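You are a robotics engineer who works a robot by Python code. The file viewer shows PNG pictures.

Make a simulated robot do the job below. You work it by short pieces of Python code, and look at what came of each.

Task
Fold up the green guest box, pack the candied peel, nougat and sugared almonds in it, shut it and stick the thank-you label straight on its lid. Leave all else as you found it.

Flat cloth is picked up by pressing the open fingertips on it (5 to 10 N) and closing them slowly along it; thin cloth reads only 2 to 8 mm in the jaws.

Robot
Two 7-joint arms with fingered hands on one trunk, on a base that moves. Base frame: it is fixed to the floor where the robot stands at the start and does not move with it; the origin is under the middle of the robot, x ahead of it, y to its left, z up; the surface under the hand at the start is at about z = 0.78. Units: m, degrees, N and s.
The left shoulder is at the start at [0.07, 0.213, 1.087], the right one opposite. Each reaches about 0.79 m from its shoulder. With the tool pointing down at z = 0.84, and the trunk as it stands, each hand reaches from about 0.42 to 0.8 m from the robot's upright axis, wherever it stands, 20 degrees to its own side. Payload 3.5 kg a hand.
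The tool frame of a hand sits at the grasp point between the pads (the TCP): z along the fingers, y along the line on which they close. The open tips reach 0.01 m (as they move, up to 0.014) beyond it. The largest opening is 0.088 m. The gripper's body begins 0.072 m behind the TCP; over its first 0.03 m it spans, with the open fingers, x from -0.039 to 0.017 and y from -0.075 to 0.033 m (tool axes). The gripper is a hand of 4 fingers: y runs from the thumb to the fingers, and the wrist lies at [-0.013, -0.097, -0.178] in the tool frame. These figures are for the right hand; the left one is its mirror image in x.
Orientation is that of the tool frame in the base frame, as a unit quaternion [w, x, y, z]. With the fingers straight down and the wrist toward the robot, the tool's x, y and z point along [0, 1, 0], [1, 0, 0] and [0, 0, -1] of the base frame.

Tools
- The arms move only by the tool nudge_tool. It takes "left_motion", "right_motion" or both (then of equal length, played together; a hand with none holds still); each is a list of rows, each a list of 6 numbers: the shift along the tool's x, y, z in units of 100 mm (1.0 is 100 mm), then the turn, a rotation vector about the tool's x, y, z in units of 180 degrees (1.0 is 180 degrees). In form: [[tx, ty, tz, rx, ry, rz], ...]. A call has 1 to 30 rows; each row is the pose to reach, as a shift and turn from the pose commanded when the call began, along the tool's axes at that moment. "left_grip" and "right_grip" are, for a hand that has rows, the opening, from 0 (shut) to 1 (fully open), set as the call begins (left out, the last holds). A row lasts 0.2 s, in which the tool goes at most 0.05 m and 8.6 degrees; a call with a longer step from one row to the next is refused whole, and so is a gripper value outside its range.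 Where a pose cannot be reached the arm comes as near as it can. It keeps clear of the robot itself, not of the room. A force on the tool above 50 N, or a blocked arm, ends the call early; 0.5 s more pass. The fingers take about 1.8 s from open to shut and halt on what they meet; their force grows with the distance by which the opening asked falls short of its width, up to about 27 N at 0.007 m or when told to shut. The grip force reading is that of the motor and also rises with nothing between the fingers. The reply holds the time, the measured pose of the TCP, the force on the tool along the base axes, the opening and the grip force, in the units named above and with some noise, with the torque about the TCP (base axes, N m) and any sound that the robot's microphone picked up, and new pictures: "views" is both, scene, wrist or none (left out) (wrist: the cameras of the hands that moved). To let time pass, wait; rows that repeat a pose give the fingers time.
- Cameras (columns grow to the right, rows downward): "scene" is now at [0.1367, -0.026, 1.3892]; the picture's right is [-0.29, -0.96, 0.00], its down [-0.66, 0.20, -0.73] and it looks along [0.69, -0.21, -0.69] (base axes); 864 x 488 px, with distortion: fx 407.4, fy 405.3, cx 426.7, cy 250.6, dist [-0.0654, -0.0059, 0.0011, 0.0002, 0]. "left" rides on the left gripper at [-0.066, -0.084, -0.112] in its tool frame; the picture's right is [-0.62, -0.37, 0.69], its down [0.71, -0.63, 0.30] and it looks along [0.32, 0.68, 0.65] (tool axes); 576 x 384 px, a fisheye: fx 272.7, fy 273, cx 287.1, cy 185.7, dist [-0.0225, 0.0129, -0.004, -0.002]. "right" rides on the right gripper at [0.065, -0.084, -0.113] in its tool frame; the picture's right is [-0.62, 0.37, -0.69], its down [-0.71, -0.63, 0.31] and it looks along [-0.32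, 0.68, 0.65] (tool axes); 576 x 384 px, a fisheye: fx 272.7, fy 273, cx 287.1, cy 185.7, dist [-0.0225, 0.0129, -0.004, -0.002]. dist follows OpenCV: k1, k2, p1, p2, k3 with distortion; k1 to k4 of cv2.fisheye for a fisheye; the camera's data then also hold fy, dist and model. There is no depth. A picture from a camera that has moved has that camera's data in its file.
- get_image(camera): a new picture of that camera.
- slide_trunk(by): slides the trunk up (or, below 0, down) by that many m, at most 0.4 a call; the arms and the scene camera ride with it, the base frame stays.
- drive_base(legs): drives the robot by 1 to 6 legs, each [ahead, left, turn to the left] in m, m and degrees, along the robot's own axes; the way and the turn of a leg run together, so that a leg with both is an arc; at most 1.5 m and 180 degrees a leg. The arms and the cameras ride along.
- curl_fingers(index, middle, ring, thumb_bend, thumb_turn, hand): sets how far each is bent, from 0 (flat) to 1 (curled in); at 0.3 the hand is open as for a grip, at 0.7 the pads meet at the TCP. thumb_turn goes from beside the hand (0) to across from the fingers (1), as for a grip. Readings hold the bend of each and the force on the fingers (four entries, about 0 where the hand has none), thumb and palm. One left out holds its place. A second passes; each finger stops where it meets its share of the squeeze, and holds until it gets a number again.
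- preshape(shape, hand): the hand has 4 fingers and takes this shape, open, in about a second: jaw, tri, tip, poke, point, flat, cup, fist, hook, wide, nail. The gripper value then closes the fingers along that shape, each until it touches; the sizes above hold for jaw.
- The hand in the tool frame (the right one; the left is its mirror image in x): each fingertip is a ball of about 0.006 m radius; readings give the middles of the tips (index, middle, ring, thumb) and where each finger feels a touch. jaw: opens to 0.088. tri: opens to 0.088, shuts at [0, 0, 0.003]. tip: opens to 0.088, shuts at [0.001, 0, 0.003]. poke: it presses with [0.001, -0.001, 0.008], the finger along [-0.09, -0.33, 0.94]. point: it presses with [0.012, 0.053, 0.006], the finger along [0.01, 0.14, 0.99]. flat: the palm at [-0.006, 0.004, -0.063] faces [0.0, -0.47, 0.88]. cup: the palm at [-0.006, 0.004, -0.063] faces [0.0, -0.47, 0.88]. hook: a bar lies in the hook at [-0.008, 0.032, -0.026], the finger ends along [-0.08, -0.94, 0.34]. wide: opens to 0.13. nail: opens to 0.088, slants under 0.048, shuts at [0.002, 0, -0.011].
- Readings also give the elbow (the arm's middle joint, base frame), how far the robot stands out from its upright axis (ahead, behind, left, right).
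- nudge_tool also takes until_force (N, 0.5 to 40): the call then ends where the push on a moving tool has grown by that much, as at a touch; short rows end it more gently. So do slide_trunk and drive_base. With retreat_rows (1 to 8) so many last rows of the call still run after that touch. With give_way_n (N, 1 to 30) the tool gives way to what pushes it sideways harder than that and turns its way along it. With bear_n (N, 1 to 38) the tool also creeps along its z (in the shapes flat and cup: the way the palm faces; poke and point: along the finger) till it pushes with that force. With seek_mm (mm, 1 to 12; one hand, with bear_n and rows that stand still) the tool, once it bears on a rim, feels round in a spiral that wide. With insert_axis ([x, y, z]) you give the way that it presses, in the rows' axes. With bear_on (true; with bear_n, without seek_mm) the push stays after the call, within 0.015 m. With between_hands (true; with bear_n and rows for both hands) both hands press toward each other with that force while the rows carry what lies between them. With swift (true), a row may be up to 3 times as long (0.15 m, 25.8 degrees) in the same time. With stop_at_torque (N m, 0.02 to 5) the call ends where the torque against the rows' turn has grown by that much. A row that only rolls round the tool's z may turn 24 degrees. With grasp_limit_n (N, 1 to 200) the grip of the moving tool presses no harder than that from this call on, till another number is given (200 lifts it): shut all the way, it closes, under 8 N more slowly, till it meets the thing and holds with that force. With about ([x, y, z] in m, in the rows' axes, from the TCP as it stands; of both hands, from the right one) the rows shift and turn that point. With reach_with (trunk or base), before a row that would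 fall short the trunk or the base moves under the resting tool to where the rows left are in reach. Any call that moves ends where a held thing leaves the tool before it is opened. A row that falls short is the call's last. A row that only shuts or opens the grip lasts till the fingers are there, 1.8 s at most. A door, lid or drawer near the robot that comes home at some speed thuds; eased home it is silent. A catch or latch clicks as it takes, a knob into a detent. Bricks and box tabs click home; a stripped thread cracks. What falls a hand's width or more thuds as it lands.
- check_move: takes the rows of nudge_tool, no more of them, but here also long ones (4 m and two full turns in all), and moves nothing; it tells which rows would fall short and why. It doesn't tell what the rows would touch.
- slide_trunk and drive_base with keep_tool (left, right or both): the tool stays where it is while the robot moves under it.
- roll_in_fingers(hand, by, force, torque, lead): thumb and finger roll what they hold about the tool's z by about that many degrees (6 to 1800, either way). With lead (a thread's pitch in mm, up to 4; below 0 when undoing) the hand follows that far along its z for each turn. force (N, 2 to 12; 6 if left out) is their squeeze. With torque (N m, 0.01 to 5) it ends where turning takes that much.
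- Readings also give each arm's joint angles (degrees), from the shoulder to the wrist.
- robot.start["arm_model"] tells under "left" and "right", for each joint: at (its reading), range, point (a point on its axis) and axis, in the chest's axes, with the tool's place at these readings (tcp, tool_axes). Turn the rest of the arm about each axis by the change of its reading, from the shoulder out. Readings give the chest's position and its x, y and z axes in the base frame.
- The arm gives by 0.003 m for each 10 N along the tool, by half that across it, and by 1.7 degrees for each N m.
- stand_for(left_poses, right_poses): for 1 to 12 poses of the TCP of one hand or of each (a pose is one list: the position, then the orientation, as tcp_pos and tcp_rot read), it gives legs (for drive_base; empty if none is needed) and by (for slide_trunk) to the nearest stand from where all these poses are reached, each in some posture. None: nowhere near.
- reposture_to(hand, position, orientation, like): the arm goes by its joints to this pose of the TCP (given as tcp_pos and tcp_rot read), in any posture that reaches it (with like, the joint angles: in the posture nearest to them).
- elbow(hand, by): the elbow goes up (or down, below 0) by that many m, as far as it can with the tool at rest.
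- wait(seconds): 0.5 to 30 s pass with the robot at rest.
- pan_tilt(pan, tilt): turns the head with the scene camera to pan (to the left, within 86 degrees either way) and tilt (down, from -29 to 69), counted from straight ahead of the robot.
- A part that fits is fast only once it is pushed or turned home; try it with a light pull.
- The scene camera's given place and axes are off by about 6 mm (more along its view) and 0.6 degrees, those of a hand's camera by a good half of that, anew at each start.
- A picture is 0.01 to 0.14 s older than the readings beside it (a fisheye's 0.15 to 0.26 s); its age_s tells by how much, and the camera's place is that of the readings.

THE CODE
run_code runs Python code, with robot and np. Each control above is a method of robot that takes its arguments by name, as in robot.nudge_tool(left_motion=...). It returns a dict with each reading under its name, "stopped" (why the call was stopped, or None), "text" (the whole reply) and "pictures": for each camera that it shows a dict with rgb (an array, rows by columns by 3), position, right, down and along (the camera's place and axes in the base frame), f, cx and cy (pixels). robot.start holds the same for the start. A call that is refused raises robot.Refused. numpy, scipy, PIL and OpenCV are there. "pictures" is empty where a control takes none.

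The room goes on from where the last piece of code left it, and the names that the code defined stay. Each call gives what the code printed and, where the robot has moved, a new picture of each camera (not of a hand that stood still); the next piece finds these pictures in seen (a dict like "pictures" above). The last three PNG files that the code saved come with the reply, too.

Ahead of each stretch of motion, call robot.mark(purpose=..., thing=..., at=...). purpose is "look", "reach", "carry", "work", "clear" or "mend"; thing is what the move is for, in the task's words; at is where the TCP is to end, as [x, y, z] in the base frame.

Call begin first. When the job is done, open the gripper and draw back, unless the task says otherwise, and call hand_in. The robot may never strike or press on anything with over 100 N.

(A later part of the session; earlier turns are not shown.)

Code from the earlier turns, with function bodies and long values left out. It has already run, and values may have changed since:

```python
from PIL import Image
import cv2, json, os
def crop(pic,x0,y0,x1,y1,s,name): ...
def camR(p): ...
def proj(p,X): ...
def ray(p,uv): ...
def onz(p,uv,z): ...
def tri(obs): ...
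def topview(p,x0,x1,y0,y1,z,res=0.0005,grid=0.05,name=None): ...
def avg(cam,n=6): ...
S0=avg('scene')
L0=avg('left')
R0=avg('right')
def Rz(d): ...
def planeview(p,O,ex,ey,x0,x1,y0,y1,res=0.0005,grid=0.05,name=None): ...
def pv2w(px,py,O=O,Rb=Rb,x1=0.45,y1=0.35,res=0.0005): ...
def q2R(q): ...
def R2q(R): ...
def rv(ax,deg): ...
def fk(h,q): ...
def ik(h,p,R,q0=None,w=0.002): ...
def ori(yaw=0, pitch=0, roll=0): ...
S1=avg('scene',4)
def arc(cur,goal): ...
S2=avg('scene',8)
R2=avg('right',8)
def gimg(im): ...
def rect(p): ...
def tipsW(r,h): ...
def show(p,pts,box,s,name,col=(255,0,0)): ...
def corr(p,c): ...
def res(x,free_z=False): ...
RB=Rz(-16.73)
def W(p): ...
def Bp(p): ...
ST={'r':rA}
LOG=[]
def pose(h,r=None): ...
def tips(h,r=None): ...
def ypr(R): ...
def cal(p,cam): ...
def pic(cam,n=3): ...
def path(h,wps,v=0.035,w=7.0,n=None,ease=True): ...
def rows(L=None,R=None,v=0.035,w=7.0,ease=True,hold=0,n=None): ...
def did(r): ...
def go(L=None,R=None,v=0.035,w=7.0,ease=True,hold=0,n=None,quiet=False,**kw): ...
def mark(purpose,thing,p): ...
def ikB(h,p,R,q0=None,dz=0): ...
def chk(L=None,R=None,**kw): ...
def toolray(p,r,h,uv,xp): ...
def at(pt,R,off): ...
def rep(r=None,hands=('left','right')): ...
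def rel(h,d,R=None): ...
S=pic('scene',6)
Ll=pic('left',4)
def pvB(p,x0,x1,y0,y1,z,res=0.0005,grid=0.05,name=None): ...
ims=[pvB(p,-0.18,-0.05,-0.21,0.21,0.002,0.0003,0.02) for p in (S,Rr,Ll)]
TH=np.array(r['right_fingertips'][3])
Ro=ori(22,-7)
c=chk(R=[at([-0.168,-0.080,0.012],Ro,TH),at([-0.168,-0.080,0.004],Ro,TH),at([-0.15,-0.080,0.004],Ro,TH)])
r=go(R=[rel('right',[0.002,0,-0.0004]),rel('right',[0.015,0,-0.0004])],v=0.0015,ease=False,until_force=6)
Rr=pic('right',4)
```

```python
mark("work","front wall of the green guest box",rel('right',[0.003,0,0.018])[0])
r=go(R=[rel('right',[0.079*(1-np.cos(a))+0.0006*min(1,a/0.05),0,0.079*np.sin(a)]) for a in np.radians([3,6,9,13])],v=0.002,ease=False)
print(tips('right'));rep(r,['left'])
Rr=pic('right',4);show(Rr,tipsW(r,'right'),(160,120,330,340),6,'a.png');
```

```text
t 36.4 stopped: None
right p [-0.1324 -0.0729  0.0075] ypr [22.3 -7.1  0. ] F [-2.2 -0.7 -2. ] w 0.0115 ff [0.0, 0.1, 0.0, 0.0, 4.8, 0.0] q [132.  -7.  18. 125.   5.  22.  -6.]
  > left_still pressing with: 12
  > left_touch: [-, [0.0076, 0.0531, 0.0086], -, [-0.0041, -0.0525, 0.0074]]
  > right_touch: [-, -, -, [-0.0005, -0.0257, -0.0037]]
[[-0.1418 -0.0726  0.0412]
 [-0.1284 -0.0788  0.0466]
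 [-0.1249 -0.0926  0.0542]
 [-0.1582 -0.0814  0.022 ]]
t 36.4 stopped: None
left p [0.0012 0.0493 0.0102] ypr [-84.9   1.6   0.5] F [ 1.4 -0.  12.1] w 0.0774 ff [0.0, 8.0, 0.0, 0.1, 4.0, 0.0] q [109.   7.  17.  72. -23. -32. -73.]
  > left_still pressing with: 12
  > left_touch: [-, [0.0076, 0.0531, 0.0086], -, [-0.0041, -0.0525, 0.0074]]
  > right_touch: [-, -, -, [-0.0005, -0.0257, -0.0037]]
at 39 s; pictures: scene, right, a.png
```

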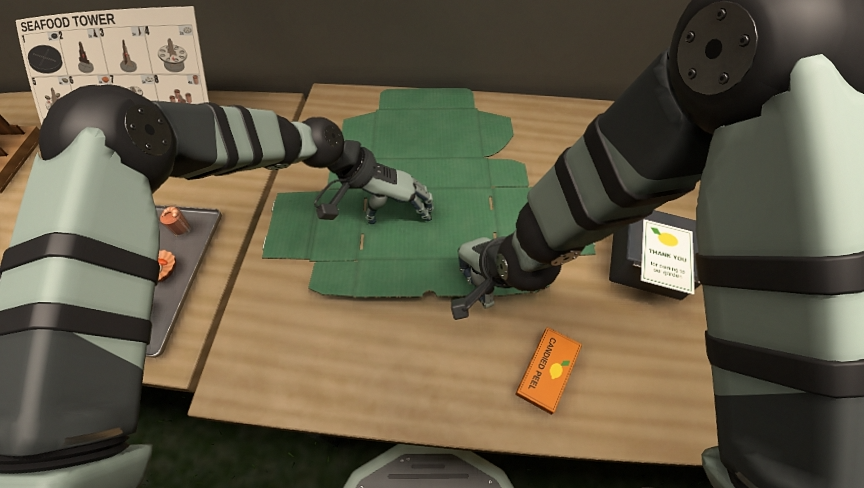

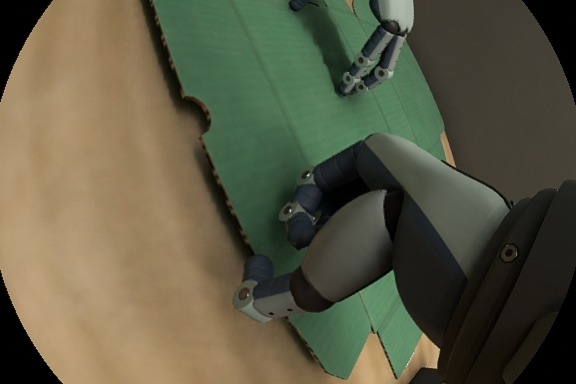

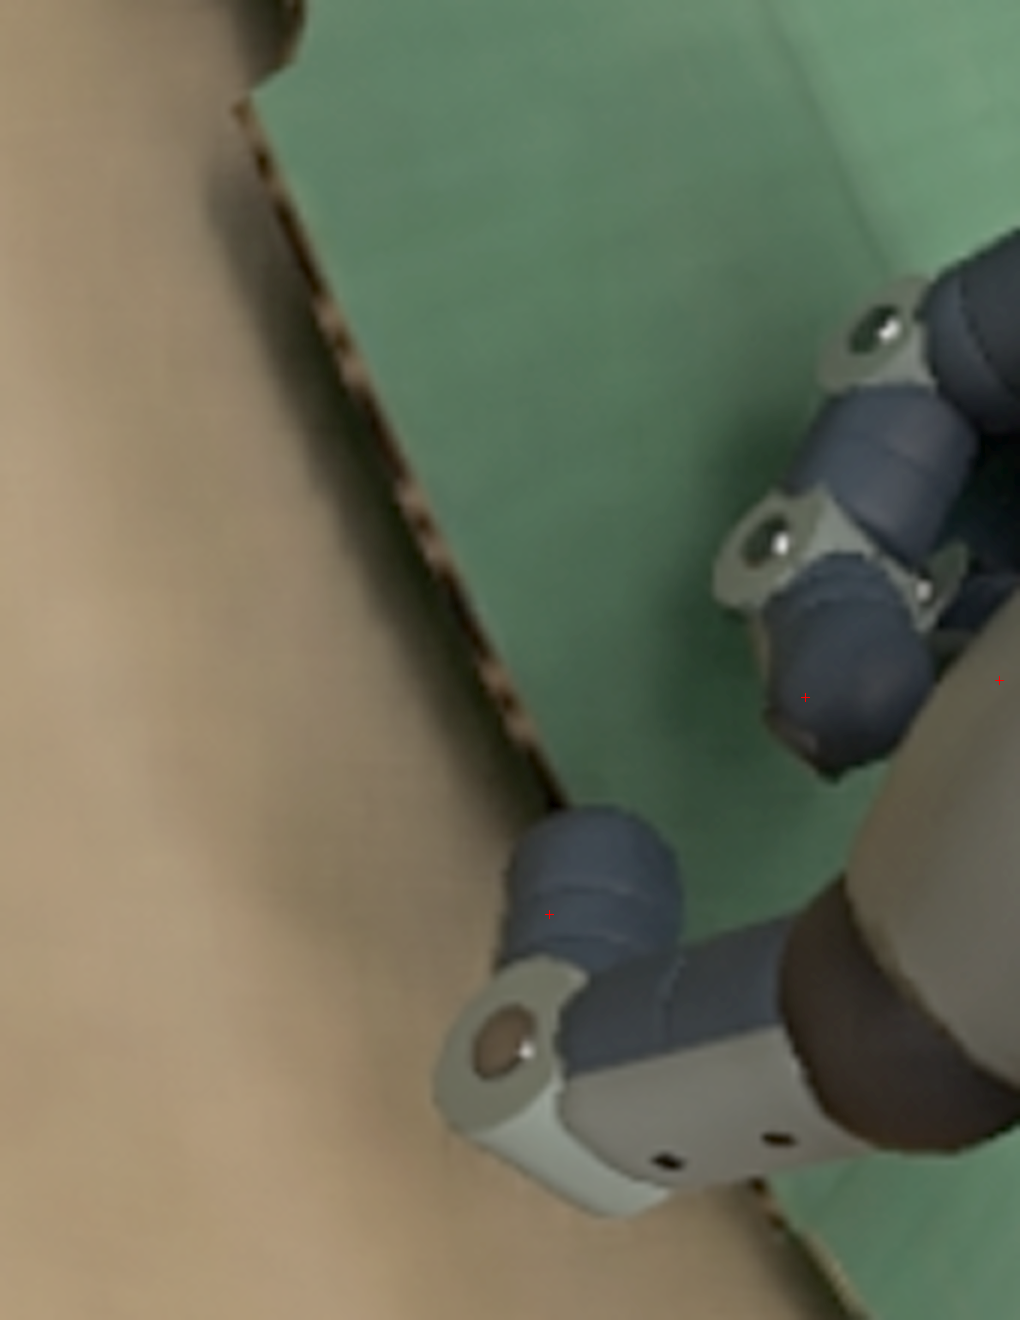

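```python
p0,R0_=pose('right');a0=np.radians(11.8)
def arcF(a,rad=0.0785): a=np.radians(a);return (p0+[0.079*np.cos(a0)-rad*np.cos(a),0,rad*np.sin(a)-0.079*np.sin(a0)],R0_)
mark("work","front wall of the green guest box",arcF(70)[0])
chk(R=[arcF(a) for a in range(16,71,6)],v=0.006)
r=go(R=[arcF(a) for a in range(16,47,6)],v=0.005,hold=2)
print(tips('right'))
```

```text
every row is in reach
t 42.5 stopped: None
right p [-0.1094 -0.0733  0.0482] ypr [22.4 -7.1  0. ] F [-2.3 -1.  -2.8] w 0.0117 ff [0.0, 0.0, 0.1, 0.0, 3.8, 0.1] q [139.  -5.  18. 123.   5.  14.  -8.]
  > left_mean force: [1.27, -0.42, 11.91]
  > left_still pressing with: 12
  > left_touch: [-, [0.0062, 0.0524, 0.0091], -, [-0.0036, -0.052, 0.0064]]
  > right_mean force: [-2.75, -0.49, -3.34]
  > right_touch: [-, -, -, [-0.0023, -0.0248, -0.0032]]
[[-0.1188 -0.073   0.0819]
 [-0.1054 -0.0792  0.0873]
 [-0.1018 -0.093   0.0949]
 [-0.1347 -0.0823  0.0615]]
at 43 s; pictures: scene, right
```

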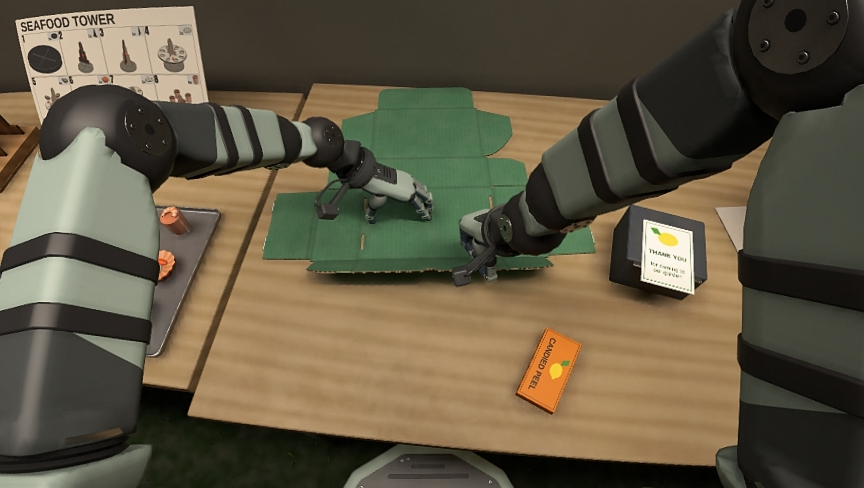

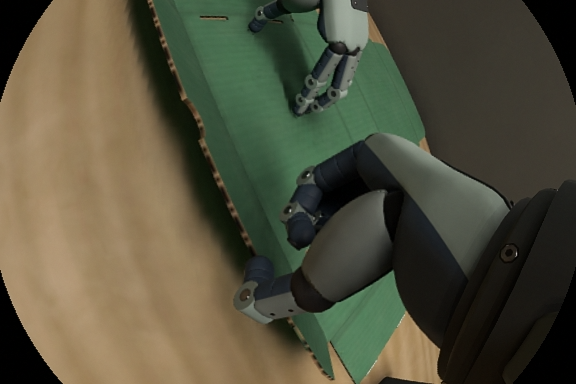

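```python
NT=np.array([-0.002,-0.0225,-0.005])
p,R=pose('right');n0=p+R@NT;print(n0)
HF=np.array([-0.0755,0,0.002])
def fw(a,rad,pit,y=n0[1],yaw=22.3):
    a=np.radians(a);return at(HF+[-rad*np.cos(a),y,rad*np.sin(a)],ori(yaw,pit),NT)
wp=[fw(52,0.0754,-3),fw(60,0.0752,2),fw(70,0.075,9),fw(80,0.0745,15),fw(88,0.071,17),fw(96,0.067,17),fw(105,0.067,17),fw(115,0.067,17)]
c=chk(R=wp,v=0.006,w=3)
if 'every row' in c['text']:
    mark("work","front wall of the green guest box",wp[-1][0])
    r=go(R=wp,v=0.006,w=3,hold=2)
    print(tips('right'))
```

```text
[-0.1287 -0.0834  0.056 ]
every row is in reach
t 49.2 stopped: None
right p [-0.0261 -0.0724  0.0667] ypr [21.6 16.8  0.3] F [-3.6 -0.9  1.6] w 0.0104 ff [0.1, 0.0, 0.1, 0.0, 4.2, 0.0] q [132.   1.  13. 119.  -6.  38. -20.]
  > left_mean force: [2.21, -1.32, 11.63]
  > left_still pressing with: 12
  > left_touch: [-, [0.0069, 0.0524, 0.0089], -, [-0.0026, -0.0522, 0.0068]]
  > right_mean force: [-2.64, 0.83, 1.66]
  > right_touch: [-, -, -, [-0.0023, -0.0231, -0.0038]]
[[-0.0475 -0.0768  0.0941]
 [-0.0369 -0.0844  0.103 ]
 [-0.0362 -0.0993  0.1091]
 [-0.0542 -0.082   0.0688]]
at 50 s; pictures: scene, right
```

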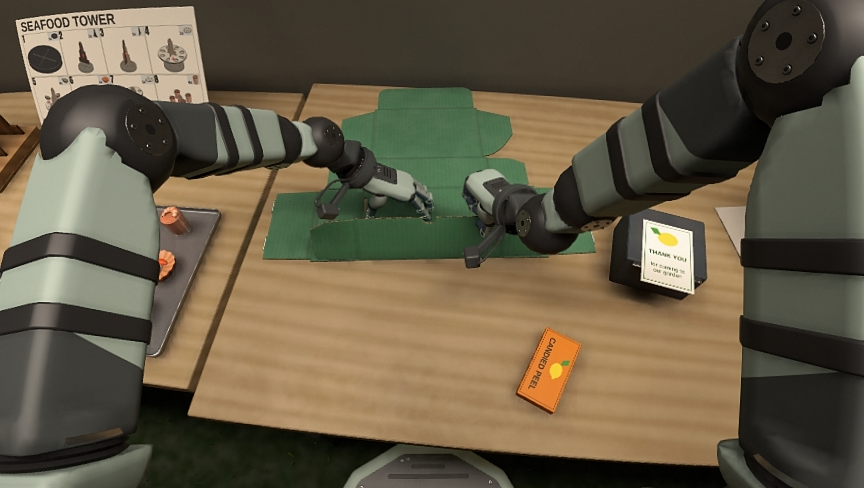

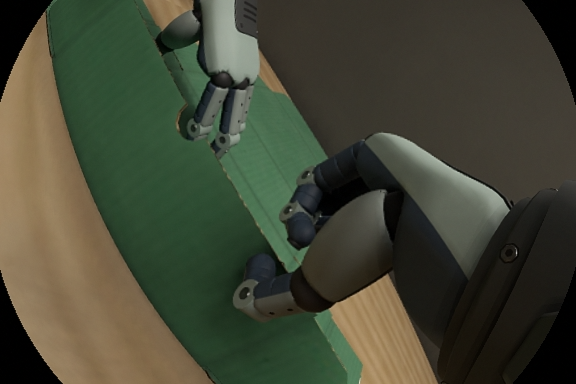

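```python
# box model: panels as polygons in their own frames
def T_(R=np.eye(3),t=(0,0,0)):
    M=np.eye(4);M[:3,:3]=R;M[:3,3]=t;return M
def hinge(pt,ax,deg):
    R=rv(ax,deg) if deg else np.eye(3);pt=np.array(pt,float);return T_(R,pt-R@pt)
BOX=dict(x=0.0015,y=-0.0025,yaw=0.3,F=0,B=0,lid=0,tuck=0,eFL=0,eFR=0,eBL=0,eBR=0,sL=0,sR=0,bL=0,bR=0,iL=0,iR=0,wL=0,wR=0)
def boxpolys(b):
    M0=T_(Rz(b['yaw']),(b['x'],b['y'],0.002+b.get('z',0)));out={}
    def add(n,M,pts): out[n]=(np.c_[np.array(pts,float),np.zeros(len(pts)),np.ones(len(pts))]@M.T)[:,:3]
    add('base',M0,[(-.077,-.12),(.077,-.12),(.077,.12),(-.077,.12)])
    MF=M0@hinge((-.077,0,0),(0,1,0),b['F']);MB=M0@hinge((.077,0,0),(0,-1,0),b['B'])
    add('F',MF,[(-.077,-.118),(-.156,-.118),(-.156,-.0105),(-.1455,0),(-.156,.0105),(-.156,.118),(-.077,.118)])
    add('B',MB,[(.077,-.118),(.156,-.118),(.156,.118),(.077,.118)])
    ML=MB@hinge((.156,0,0),(0,-1,0),b['lid']);add('lid',ML,[(.156,-.111),(.306,-.111),(.306,.111),(.156,.111)])
    MT=ML@hinge((.306,0,0),(0,-1,0),b['tuck']);add('tuck',MT,[(.306,-.105),(.362,-.105),(.373,-.1),(.378,-.089),(.378,.089),(.373,.1),(.362,.105),(.306,.105)])
    for s,n in ((1,'L'),(-1,'R')):
        for sx,m,Mw in ((-1,'F',MF),(1,'B',MB)):
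            add('e'+m+n,Mw@hinge((0,s*.118,0),(s,0,0),b['e'+m+n]),[(sx*.081,s*.118),(sx*.081,s*.1905),(sx*.137,s*.1905),(sx*.151,s*.164),(sx*.154,s*.118)])
        Ms=M0@hinge((0,s*.12,0),(s,0,0),b['s'+n]);add('s'+n,Ms,[(-.078,s*.12),(-.078,s*.199),(.078,s*.199),(.078,s*.12)])
        Mb=Ms@hinge((0,s*.199,0),(s,0,0),b['b'+n]);Mi=Mb@hinge((0,s*.206,0),(s,0,0),b['i'+n])
        add('i'+n,Mi,[(-.074,s*.206),(-.0715,s*.282),(.0715,s*.282),(.074,s*.206)])
        add('w'+n,ML@hinge((0,s*.111,0),(s,0,0),b['w'+n]),[(.158,s*.111),(.160,s*.125),(.168,s*.14),(.19,s*.16),(.22,s*.179),(.274,s*.179),(.298,s*.111)])
    return out
def overlay(p,b,box,s,name,only=None,extra=None):
    x0,y0,x1,y1=box;c=cv2.resize(p['rgb'][y0:y1,x0:x1],None,fx=s,fy=s,interpolation=cv2.INTER_CUBIC)
    c=np.ascontiguousarray(np.clip((c/255.)**0.75*255,0,255).astype(np.uint8))
    for n,P in boxpolys(b).items():
        if only and n not in only: continue
        Q=np.concatenate([np.linspace(P[i],P[(i+1)%len(P)],8) for i in range(len(P))])
        u=(proj(p,W(Q))-[x0,y0]+.5)*s
        cv2.polylines(c,[np.clip(u,-5000,5000).round().astype(np.int32)],False,(255,60,60),1,cv2.LINE_AA)
    if extra is not None:
        for u in proj(p,W(extra)): cv2.drawMarker(c,(int((u[0]-x0+.5)*s),int((u[1]-y0+.5)*s)),(255,255,0),cv2.MARKER_CROSS,9,1)
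    if name: Image.fromarray(c).save(name)
    return c
S=pic('scene');BOX['F']=115;overlay(S,BOX,(250,75,620,320),3.5,'a.png')
mark("work","front wall of the green guest box",fw(82,0.067,17)[0])
r=go(R=[fw(a,0.067,17) for a in (105,95,82)],v=0.008,hold=2)
S=pic('scene');BOX['F']=90;overlay(S,BOX,(250,75,620,320),3.5,'b.png');
```

```text
t 54.9 stopped: None
right p [-0.0637 -0.0729  0.0689] ypr [22.4 17.2 -0.1] F [ 0.3 -0.4  0.1] w 0.0099 ff [0.0, 0.0, 0.0, 0.0, 0.0, 0.0] q [134.   1.  14. 127.  -6.  44. -21.]
  > left_mean force: [1.87, -0.67, 12.42]
  > left_still pressing with: 12
  > left_touch: [-, [0.0068, 0.052, 0.0096], -, [-0.0044, -0.0516, 0.0072]]
  > right_mean force: [-0.25, -0.02, -0.44]
at 57 s; pictures: scene, right, a.png, b.png
```

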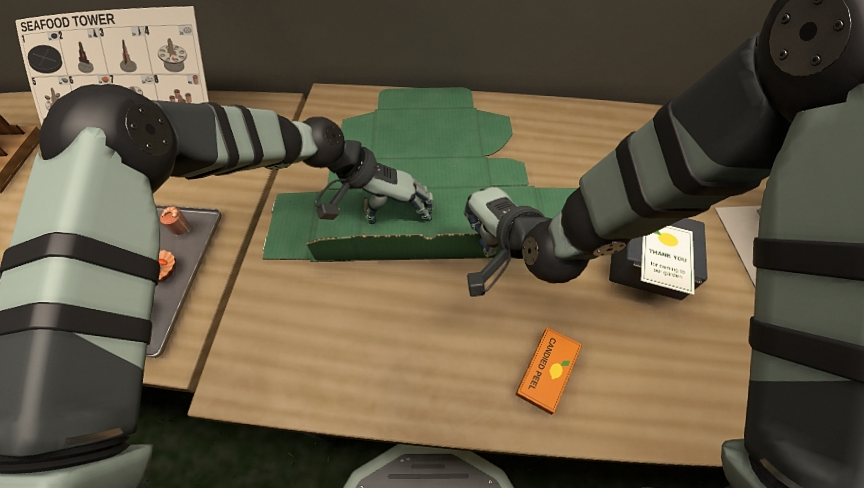

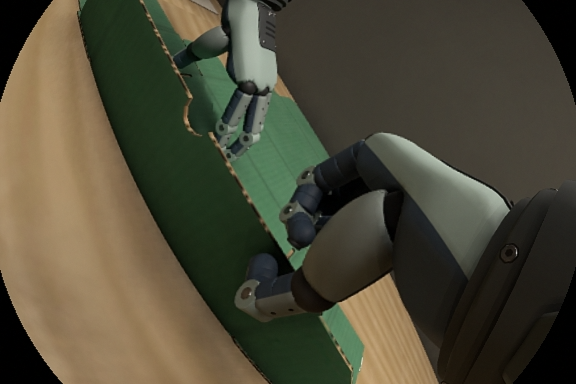

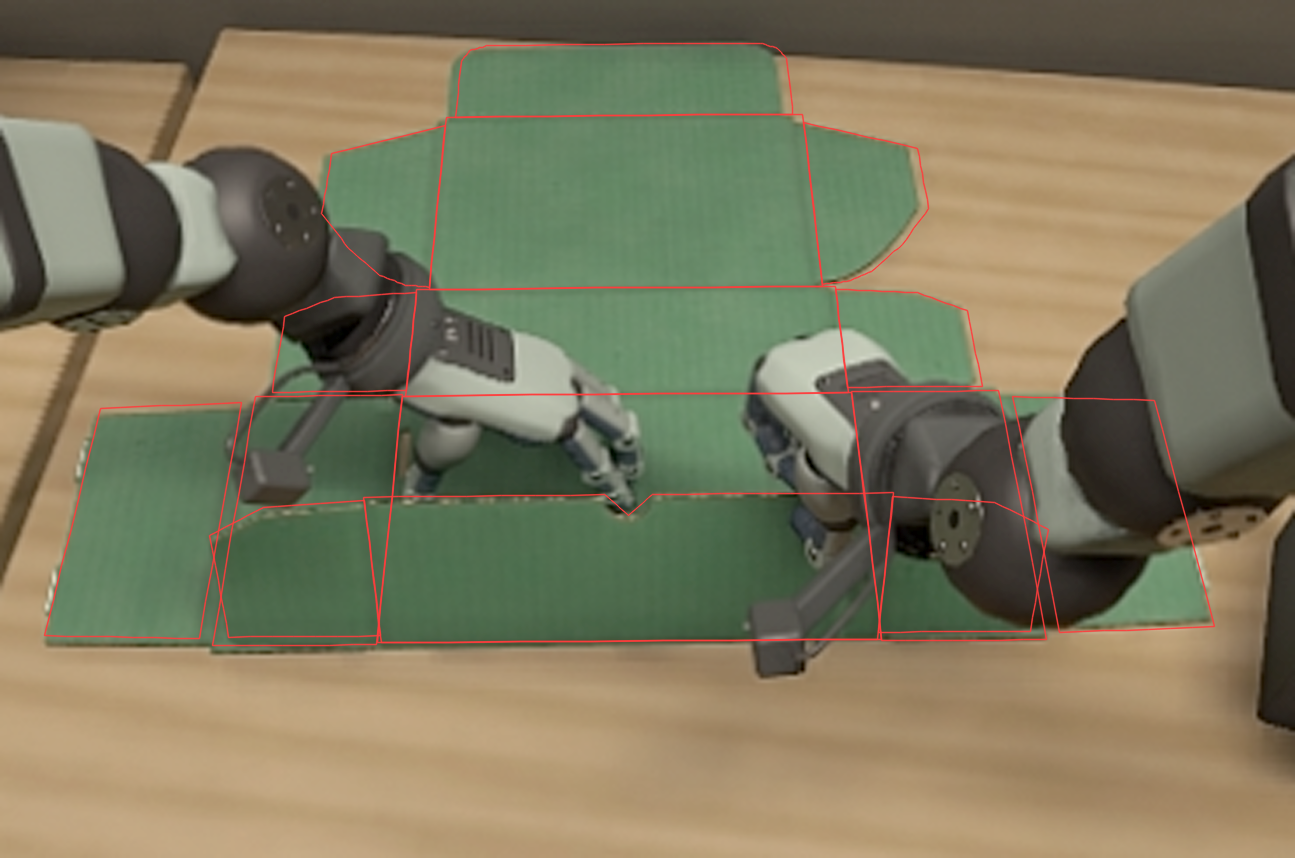

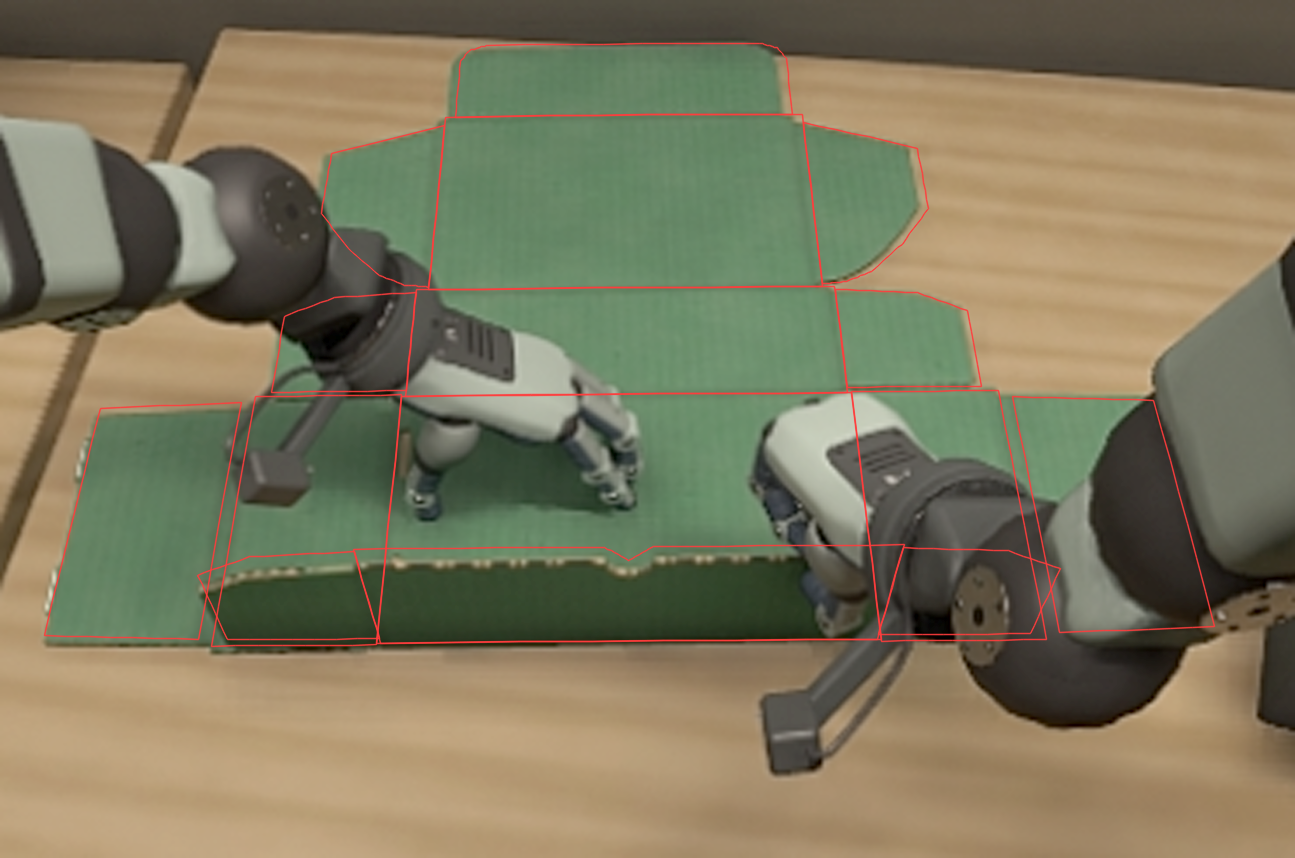

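```python
mark("work","front wall of the green guest box",fw(122,0.067,17)[0])
r=go(R=[fw(a,0.067,17) for a in (95,105,114,122)],v=0.009,hold=1)
r=go(R=[fw(a,0.067,17) for a in (114,105,95,84)],v=0.012)
S=pic('scene');BOX.update(x=0.001,y=-0.002,yaw=0.9,F=90);overlay(S,BOX,(250,75,620,320),3.5,'b.png');
# left hand as a spatula: tool z along -y, tool y down
SP0=np.array([[-1,0,0],[0,0,-1],[0,-1,0.]]).T
SP0=np.stack([[-1,0,0],[0,0,-1.],[0,-1,0]],1)
def spat(roll,head=0,dip=0): return rv([0,-1,0],roll)@Rz(head)@rv([1,0,0],dip)@SP0
print(np.linalg.det(SP0),spat(0,0,10)[:,2],spat(90)[:,1],spat(0,20)[:,2])
ML=np.array([0.0093,0.0498,0.0033])
q=np.array(ST['r']['left_joint angles'])
for pt,o in [([0.16,0.19,0.02],(20,25,-8)),([0.17,0.10,0.018],(20,25,-8)),([0.17,0.10,0.018],(30,15,-8)),([0.15,0.10,0.018],(30,15,-8)),([0.12,0.10,0.08],(55,10,-8)),([0.065,0.10,0.11],(75,5,-8)),([0.01,0.10,0.10],(85,0,-8))]:
    p,R=at(pt,spat(*o),ML);qq,e,a,pts=ikB('left',p,R,np.array([90,20,10,50,0,-30,60]));print(pt,o,qq,e,a,'wrist',pts[5].round(3),'elbow',pts[3].round(2))
```

```text
t 58.9 stopped: None
right p [-0.0194 -0.0719  0.0609] ypr [22.4 16.9 -0. ] F [-1.2  0.9  2.2] w 0.0099 ff [0.0, 0.0, 0.0, 0.0, 4.1, 0.1] q [130.   1.  13. 117.  -7.  38. -21.]
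  > left_still pressing with: 12
  > left_touch: [-, [0.0074, 0.0532, 0.0104], -, [-0.0033, -0.0519, 0.0067]]
  > right_touch: [-, -, -, [-0.0018, -0.0231, -0.0057]]
t 60.9 stopped: None
right p [-0.0637 -0.0736  0.0698] ypr [22.2 17.1 -0.2] F [-0.1  0.3  0.2] w 0.0099 ff [0.0, 0.0, 0.0, 0.1, 0.0, 0.0] q [134.   1.  14. 127.  -6.  44. -21.]
  > left_still pressing with: 12
  > left_touch: [-, [0.0074, 0.0528, 0.0092], -, [-0.0042, -0.0515, 0.0065]]
1.0 [ 0.     -0.9848 -0.1736] [ 1.  0. -0.] [ 0.342  -0.9397  0.    ]
[0.16, 0.19, 0.02] (20, 25, -8) [ 71.  30.  71.  29. -17. -53.  71.] 0.0 0.0 wrist [0.037 0.37  0.103] elbow [-0.23  0.34  0.21]
[0.17, 0.1, 0.018] (20, 25, -8) [ 74.  23.  62.  35. -22. -39.  78.] 0.0 0.0 wrist [0.047 0.28  0.101] elbow [-0.22  0.31  0.22]
[0.17, 0.1, 0.018] (30, 15, -8) [ 70.  13.  81.  12.  -1. -60.  45.] 0.001 0.2 wrist [0.061 0.292 0.095] elbow [-0.21  0.25  0.2 ]
[0.15, 0.1, 0.018] (30, 15, -8) [ 73.  24.  63.  34. -25. -46.  66.] 0.0 0.0 wrist [0.042 0.292 0.095] elbow [-0.22  0.31  0.21]
[0.12, 0.1, 0.08] (55, 10, -8) [ 84.  32.  42.  57. -48. -27.  54.] 0.0 0.0 wrist [-0.     0.296  0.118] elbow [-0.23  0.36  0.26]
[0.065, 0.1, 0.11] (75, 5, -8) [ 92.  39.  32.  77. -56. -17.  28.] 0.0 0.0 wrist [-0.056  0.299  0.121] elbow [-0.25  0.39  0.29]
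[0.01, 0.1, 0.1] (85, 0, -8) [ 95.  43.  27.  91. -58. -14.   6.] 0.0 0.0 wrist [-0.11   0.3    0.107] elbow [-0.26  0.41  0.3 ]
at 63 s; pictures: scene, b.png
```

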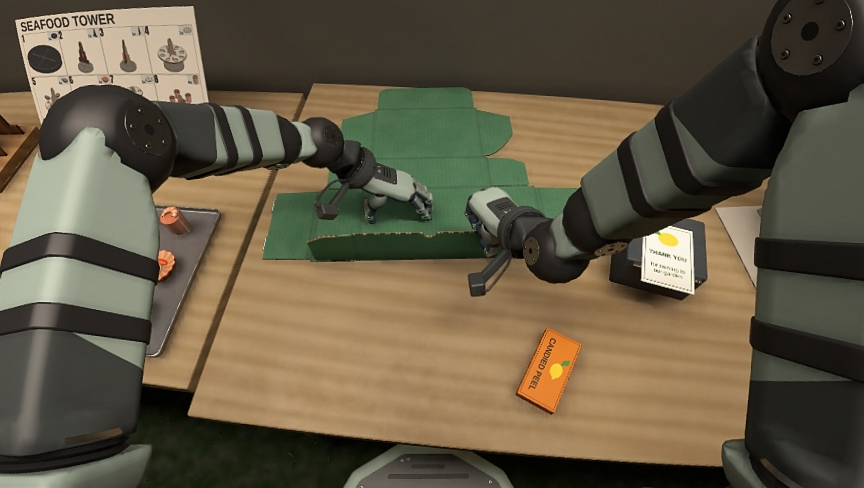

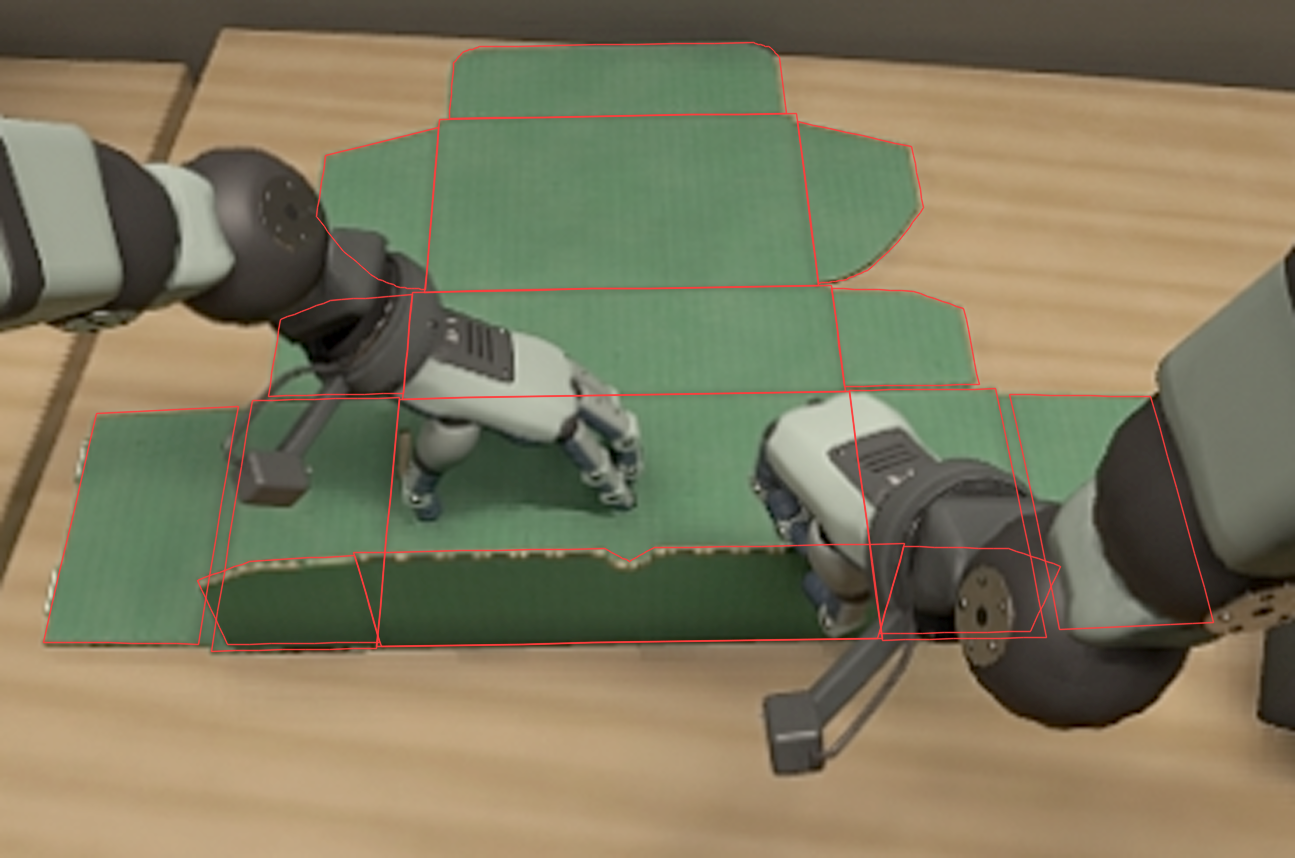

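```python
Rr=pic('right',1);r=ST['r']
Rt=q2R(r['right_tcp_rot']);CM=(Rt.T@(Rr['position']-np.array(r['right_tcp_pos'])),Rt.T@camR(Rr));print(CM[0])
r1=LOG[1];Rt=q2R(r1['right_tcp_rot']);pc=dict(Rr);pc['position']=np.array(r1['right_tcp_pos'])+Rt@CM[0];pc['right'],pc['down'],pc['along']=(Rt@CM[1]).T
for nm,uv,xp in [('th tip',(645,363),0),('th IP',(693,327),-.007),('th MCP',(808,290),0),('th base',(945,235),0),('idx MCP',(1045,430),-.012),('PIP',(928,570),-.014),('DIP',(875,652),-.012),('tip',(857,705),-.005),('mid PIP',(1005,625),.003),('mid DIP',(922,692),.002),('back1',(1118,440),.005),('back2',(1122,350),.005),('back3',(1088,120),0),('palm1',(968,345),-.01),('palm2',(932,160),-.005),('fl1',(922,40),.012),('fl2',(1195,130),.012),('flc',(1050,100),-.015)]:
    print(nm,toolray(pc,r1,'left',(uv[0]/5+119.5,uv[1]/5-.5),xp))
```

```text
[ 0.0587 -0.0805 -0.1104]
th tip [ 0.     -0.049   0.0006]
th IP [-0.007  -0.0444 -0.016 ]
th MCP [ 0.     -0.0366 -0.0418]
th base [ 0.     -0.0268 -0.0746]
idx MCP [-0.012   0.0274 -0.0673]
PIP [-0.014   0.038  -0.0305]
DIP [-0.012   0.0453 -0.0107]
tip [-0.005   0.0512  0.0012]
mid PIP [ 0.003   0.0539 -0.0346]
mid DIP [ 0.002   0.0559 -0.0109]
back1 [ 0.005   0.0339 -0.078 ]
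back2 [ 0.005   0.0178 -0.0905]
back3 [ 0.     -0.0298 -0.1167]
palm1 [-0.01    0.0017 -0.0645]
palm2 [-0.005  -0.0417 -0.0831]
fl1 [ 0.012  -0.0795 -0.1003]
fl2 [ 0.012  -0.0182 -0.1361]
flc [-0.015  -0.0319 -0.1117]
at 65 s; pictures: none, as the robot has not moved
```

```python
JAW=np.array([[0.005,0.049,0.002],[-0.009,0.05,0.003],[-0.023,0.05,0],[0,-0.05,0.001]])
JAWS=np.array([[0.005,0.006,0.003],[-0.009,0.006,0.003],[-0.023,0.006,0],[0,-0.007,0.003]])
NAILC=np.array([[0.0039,-0.0127,-0.0324],[-0.007,-0.0034,-0.039],[-0.0211,-0.0063,-0.0463],[0.0013,-0.0269,-0.0111]])
def jaw(g): return JAWS+(JAW-JAWS)*g
def arcpts(a,b,L,side,n=7):
    a=np.array(a,float);b=np.array(b,float);d=b-a;c=np.linalg.norm(d);h=np.sqrt(max(L*L-c*c,0)*3/16)
    nrm=side*np.array([0,d[2],-d[1]]);nrm/=np.linalg.norm(nrm);u=np.linspace(0,1,n)[:,None]
    return a+d*u+nrm*h*4*u*(1-u)
def hspheres(h,tp):
    S=[];N=[]
    def add(n,p,r): S.append([*p,r]);N.append(n)
    for x in (0.001,-0.011,-0.023):
        for y,z in ((0.019,-0.073),(0.003,-0.08),(-0.015,-0.089),(-0.035,-0.10)): add('palm',(x,y,z),0.016)
    c=np.array([-0.0125,-0.049,-0.118])
    for a in np.arange(0,360,40): add('flange',c+0.023*(np.cos(np.radians(a))*np.array([1,0,0])+np.sin(np.radians(a))*np.array([0,0.796,-0.605])),0.014)
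    add('j7',(-0.0125,-0.07,-0.145),0.03);add('j6',(-0.013,-0.097,-0.178),0.036)
    add('cam',(0.064,-0.088,-0.120),0.019)
    for u in (0,.3,.6): add('brk',np.array([0.018,-0.066,-0.132])*(1-u)+u*np.array([0.064,-0.088,-0.122]),0.008)
    for i,(nm,m,L) in enumerate((('idx',(0.008,0.026,-0.068),0.076),('mid',(-0.011,0.027,-0.07),0.083),('rng',(-0.03,0.025,-0.07),0.081))):
        for k,p in enumerate(arcpts(m,tp[i],L,1)): add(nm+('T' if k>=5 else ''),p,0.0065 if k==6 else 0.008)
    for k,p in enumerate(arcpts((0,-0.027,-0.075),tp[3],0.080,-1)): add('thb'+('T' if k>=5 else ''),p,[.014,.014,.012,.009,.008,.008,.0068][k])
    S=np.array(S)
    if h=='left': S[:,0]*=-1
    return S,N
def hworld(h,p,R,tp):
    S,N=hspheres(h,tp);return np.c_[p+S[:,:3]@R.T,S[:,3]],N
def polydist(P,X):
    n=np.cross(P[1]-P[0],P[-1]-P[0]);n/=np.linalg.norm(n);e1=(P[1]-P[0])/np.linalg.norm(P[1]-P[0]);e2=np.cross(n,e1)
    Q=np.c_[(P-P[0])@e1,(P-P[0])@e2].astype(np.float32)*1000;Y=np.c_[(X-P[0])@e1,(X-P[0])@e2]*1000;hgt=(X-P[0])@n
    d=np.array([max(0,-cv2.pointPolygonTest(Q,(float(a),float(b)),True)) for a,b in Y])/1000
    return np.hypot(d,hgt)-0.001
def clear(h,p,R,tp,b=None,polys=None,thr=0.008,other=None,tag=''):
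    S,N=hworld(h,np.asarray(p,float),R,tp);out={}
    for n,P in (polys or boxpolys(b)).items():
        d=polydist(P,S[:,:3])-S[:,3]
        for i in np.where(d<thr)[0]: k=(N[i],n);out[k]=min(out.get(k,1),d[i])
    d=S[:,2]-S[:,3]-0.001
    for i in np.where(d<thr)[0]: k=(N[i],'table');out[k]=min(out.get(k,1),d[i])
    if other is not None:
        S2,N2=hworld(*other);D=np.linalg.norm(S[:,None,:3]-S2[None,:,:3],axis=2)-S[:,3:4]-S2[None,:,3]
        i,j=np.unravel_index(D.argmin(),D.shape)
        if D[i,j]<0.03: out[(N[i],'other '+N2[j])]=D[i,j]
    print(tag,h,', '.join('%s-%s %.0f'%(a,b_,v*1000) for (a,b_),v in sorted(out.items(),key=lambda kv:kv[1])[:9]))
b=dict(BOX);b.update(x=0,y=0,yaw=0,F=90)
for th in (90,110,122):
    b['B']=th
    for x,y,o in [(-0.036,-0.125,(85,1,-6)),(-0.036,-0.135,(80,1,-5)),(-0.04,-0.12,(88,1,-5))]:
        clear('right',[x,y,0.012],ori(*o),JAW,b,tag=str((th,x,y,o)))
print()
for th,rad,y,o in [(10,0.112,0.105,(35,20,-5)),(30,0.11,0.105,(45,18,-5)),(60,0.105,0.105,(60,14,-5)),(90,0.10,0.105,(78,10,-5)),(122,0.095,0.105,(92,5,-5)),(122,0.085,0.105,(100,5,-5))]:
    b['B']=th;a=np.radians(th);pt=np.array([0.077+rad*np.cos(a)+0.008*np.sin(a),y,0.002+rad*np.sin(a)-0.008*np.cos(a)])
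    p,R=at(pt,spat(*o),ML);clear('left',p,R,JAW,b,tag=str((th,o)),other=('right',np.array([-0.036,-0.125,0.012]),ori(85,1,-6),JAW))
```

```text
(90, -0.036, -0.125, (85, 1, -6)) right thbT-sR 0, idxT-base 1, midT-base 1, thbT-table 2, idxT-table 3, midT-table 3, rngT-base 6, rngT-table 8
(90, -0.036, -0.135, (80, 1, -5)) right thbT-sR 0, idxT-base 1, midT-base 1, thbT-table 2, idxT-table 3, midT-table 3, rngT-base 5, rngT-table 7
(90, -0.04, -0.12, (88, 1, -5)) right thbT-sR 0, idxT-base 1, midT-base 1, thbT-table 2, idxT-table 3, midT-table 3, rngT-base 5, rngT-table 7
(110, -0.036, -0.125, (85, 1, -6)) right thbT-sR 0, idxT-base 1, midT-base 1, thbT-table 2, idxT-table 3, midT-table 3, rngT-base 6, rngT-table 8
(110, -0.036, -0.135, (80, 1, -5)) right thbT-sR 0, idxT-base 1, midT-base 1, thbT-table 2, idxT-table 3, midT-table 3, rngT-base 5, rngT-table 7
(110, -0.04, -0.12, (88, 1, -5)) right thbT-sR 0, idxT-base 1, midT-base 1, thbT-table 2, idxT-table 3, midT-table 3, rngT-base 5, rngT-table 7
(122, -0.036, -0.125, (85, 1, -6)) right flange-wR -5, j7-wR -3, thbT-sR 0, idxT-base 1, midT-base 1, thbT-table 2, idxT-table 3, midT-table 3, rngT-base 6
(122, -0.036, -0.135, (80, 1, -5)) right flange-wR -3, thbT-sR 0, idxT-base 1, midT-base 1, thbT-table 2, idxT-table 3, midT-table 3, rngT-base 5, j7-wR 6
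(122, -0.04, -0.12, (88, 1, -5)) right j7-wR -7, flange-wR -5, thbT-sR 0, idxT-base 1, midT-base 1, thbT-table 2, idxT-table 3, midT-table 3, rngT-base 5

(10, (35, 20, -5)) left rng-table -17, palm-eBL -14, rngT-table -11, mid-table -8, palm-table -7, idxT-wL -6, idxT-lid -6, idx-wL -4, midT-table -2
(30, (45, 18, -5)) left palm-eBL -11, rng-eBL -8, idx-wL -5, idxT-lid -4, idxT-wL -4, midT-lid 1, midT-wL 2, mid-eBL 4, rngT-lid 5
(60, (60, 14, -5)) left rng-eBL -9, idx-wL -6, idxT-lid -0, idxT-wL -0, palm-eBL -0, midT-lid 1, rngT-lid 1, midT-wL 2, rngT-wL 3
(90, (78, 10, -5)) left rng-eBL -7, idx-wL -4, rngT-lid -2, rngT-wL -0, rngT-B 0, midT-lid 1, rngT-eBL 1, idxT-wL 2, midT-wL 3
(122, (92, 5, -5)) left rng-eBL -8, rngT-lid -6, rngT-eBL -5, rngT-B -4, rngT-wL -4, idx-wL 1, midT-lid 1, rng-wL 2, midT-wL 3
(122, (100, 5, -5)) left rng-eBL -8, rngT-B -4, rngT-eBL -3, j6-table -2, mid-eBL -1, rngT-lid 0, midT-lid 1, idx-wL 2, midT-wL 3
at 65 s; pictures: none, as the robot has not moved
```

```python
S0c,S1c,S2c=[cal(p,'scene') for p in (S0,S1,S2)];R2c=cal(R2,'right');R0c=cal(R0,'right');L0c=cal(L0,'left')
def grid(p,box,s,name=None,step=10):
    x0,y0,x1,y1=box;c=cv2.resize(p['rgb'][y0:y1,x0:x1],None,fx=s,fy=s,interpolation=cv2.INTER_CUBIC)
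    c=np.ascontiguousarray(np.clip((c/255.)**0.7*255,0,255).astype(np.uint8))
    if name: Image.fromarray(c).save(name)
    return c
a=grid(S2c,(600,195,720,315),6);b=grid(S0c,(420,190,540,310),6)
Image.fromarray(np.hstack([a,b])).save('a.png')
grid(R2c,(115,205,265,355),7,'b.png')
pvB(S2c,-0.42,0.4,-0.55,0.6,0.001,0.0008,0.05,'c.png');
```

```text
at 65 s; pictures: a.png, b.png, c.png
```

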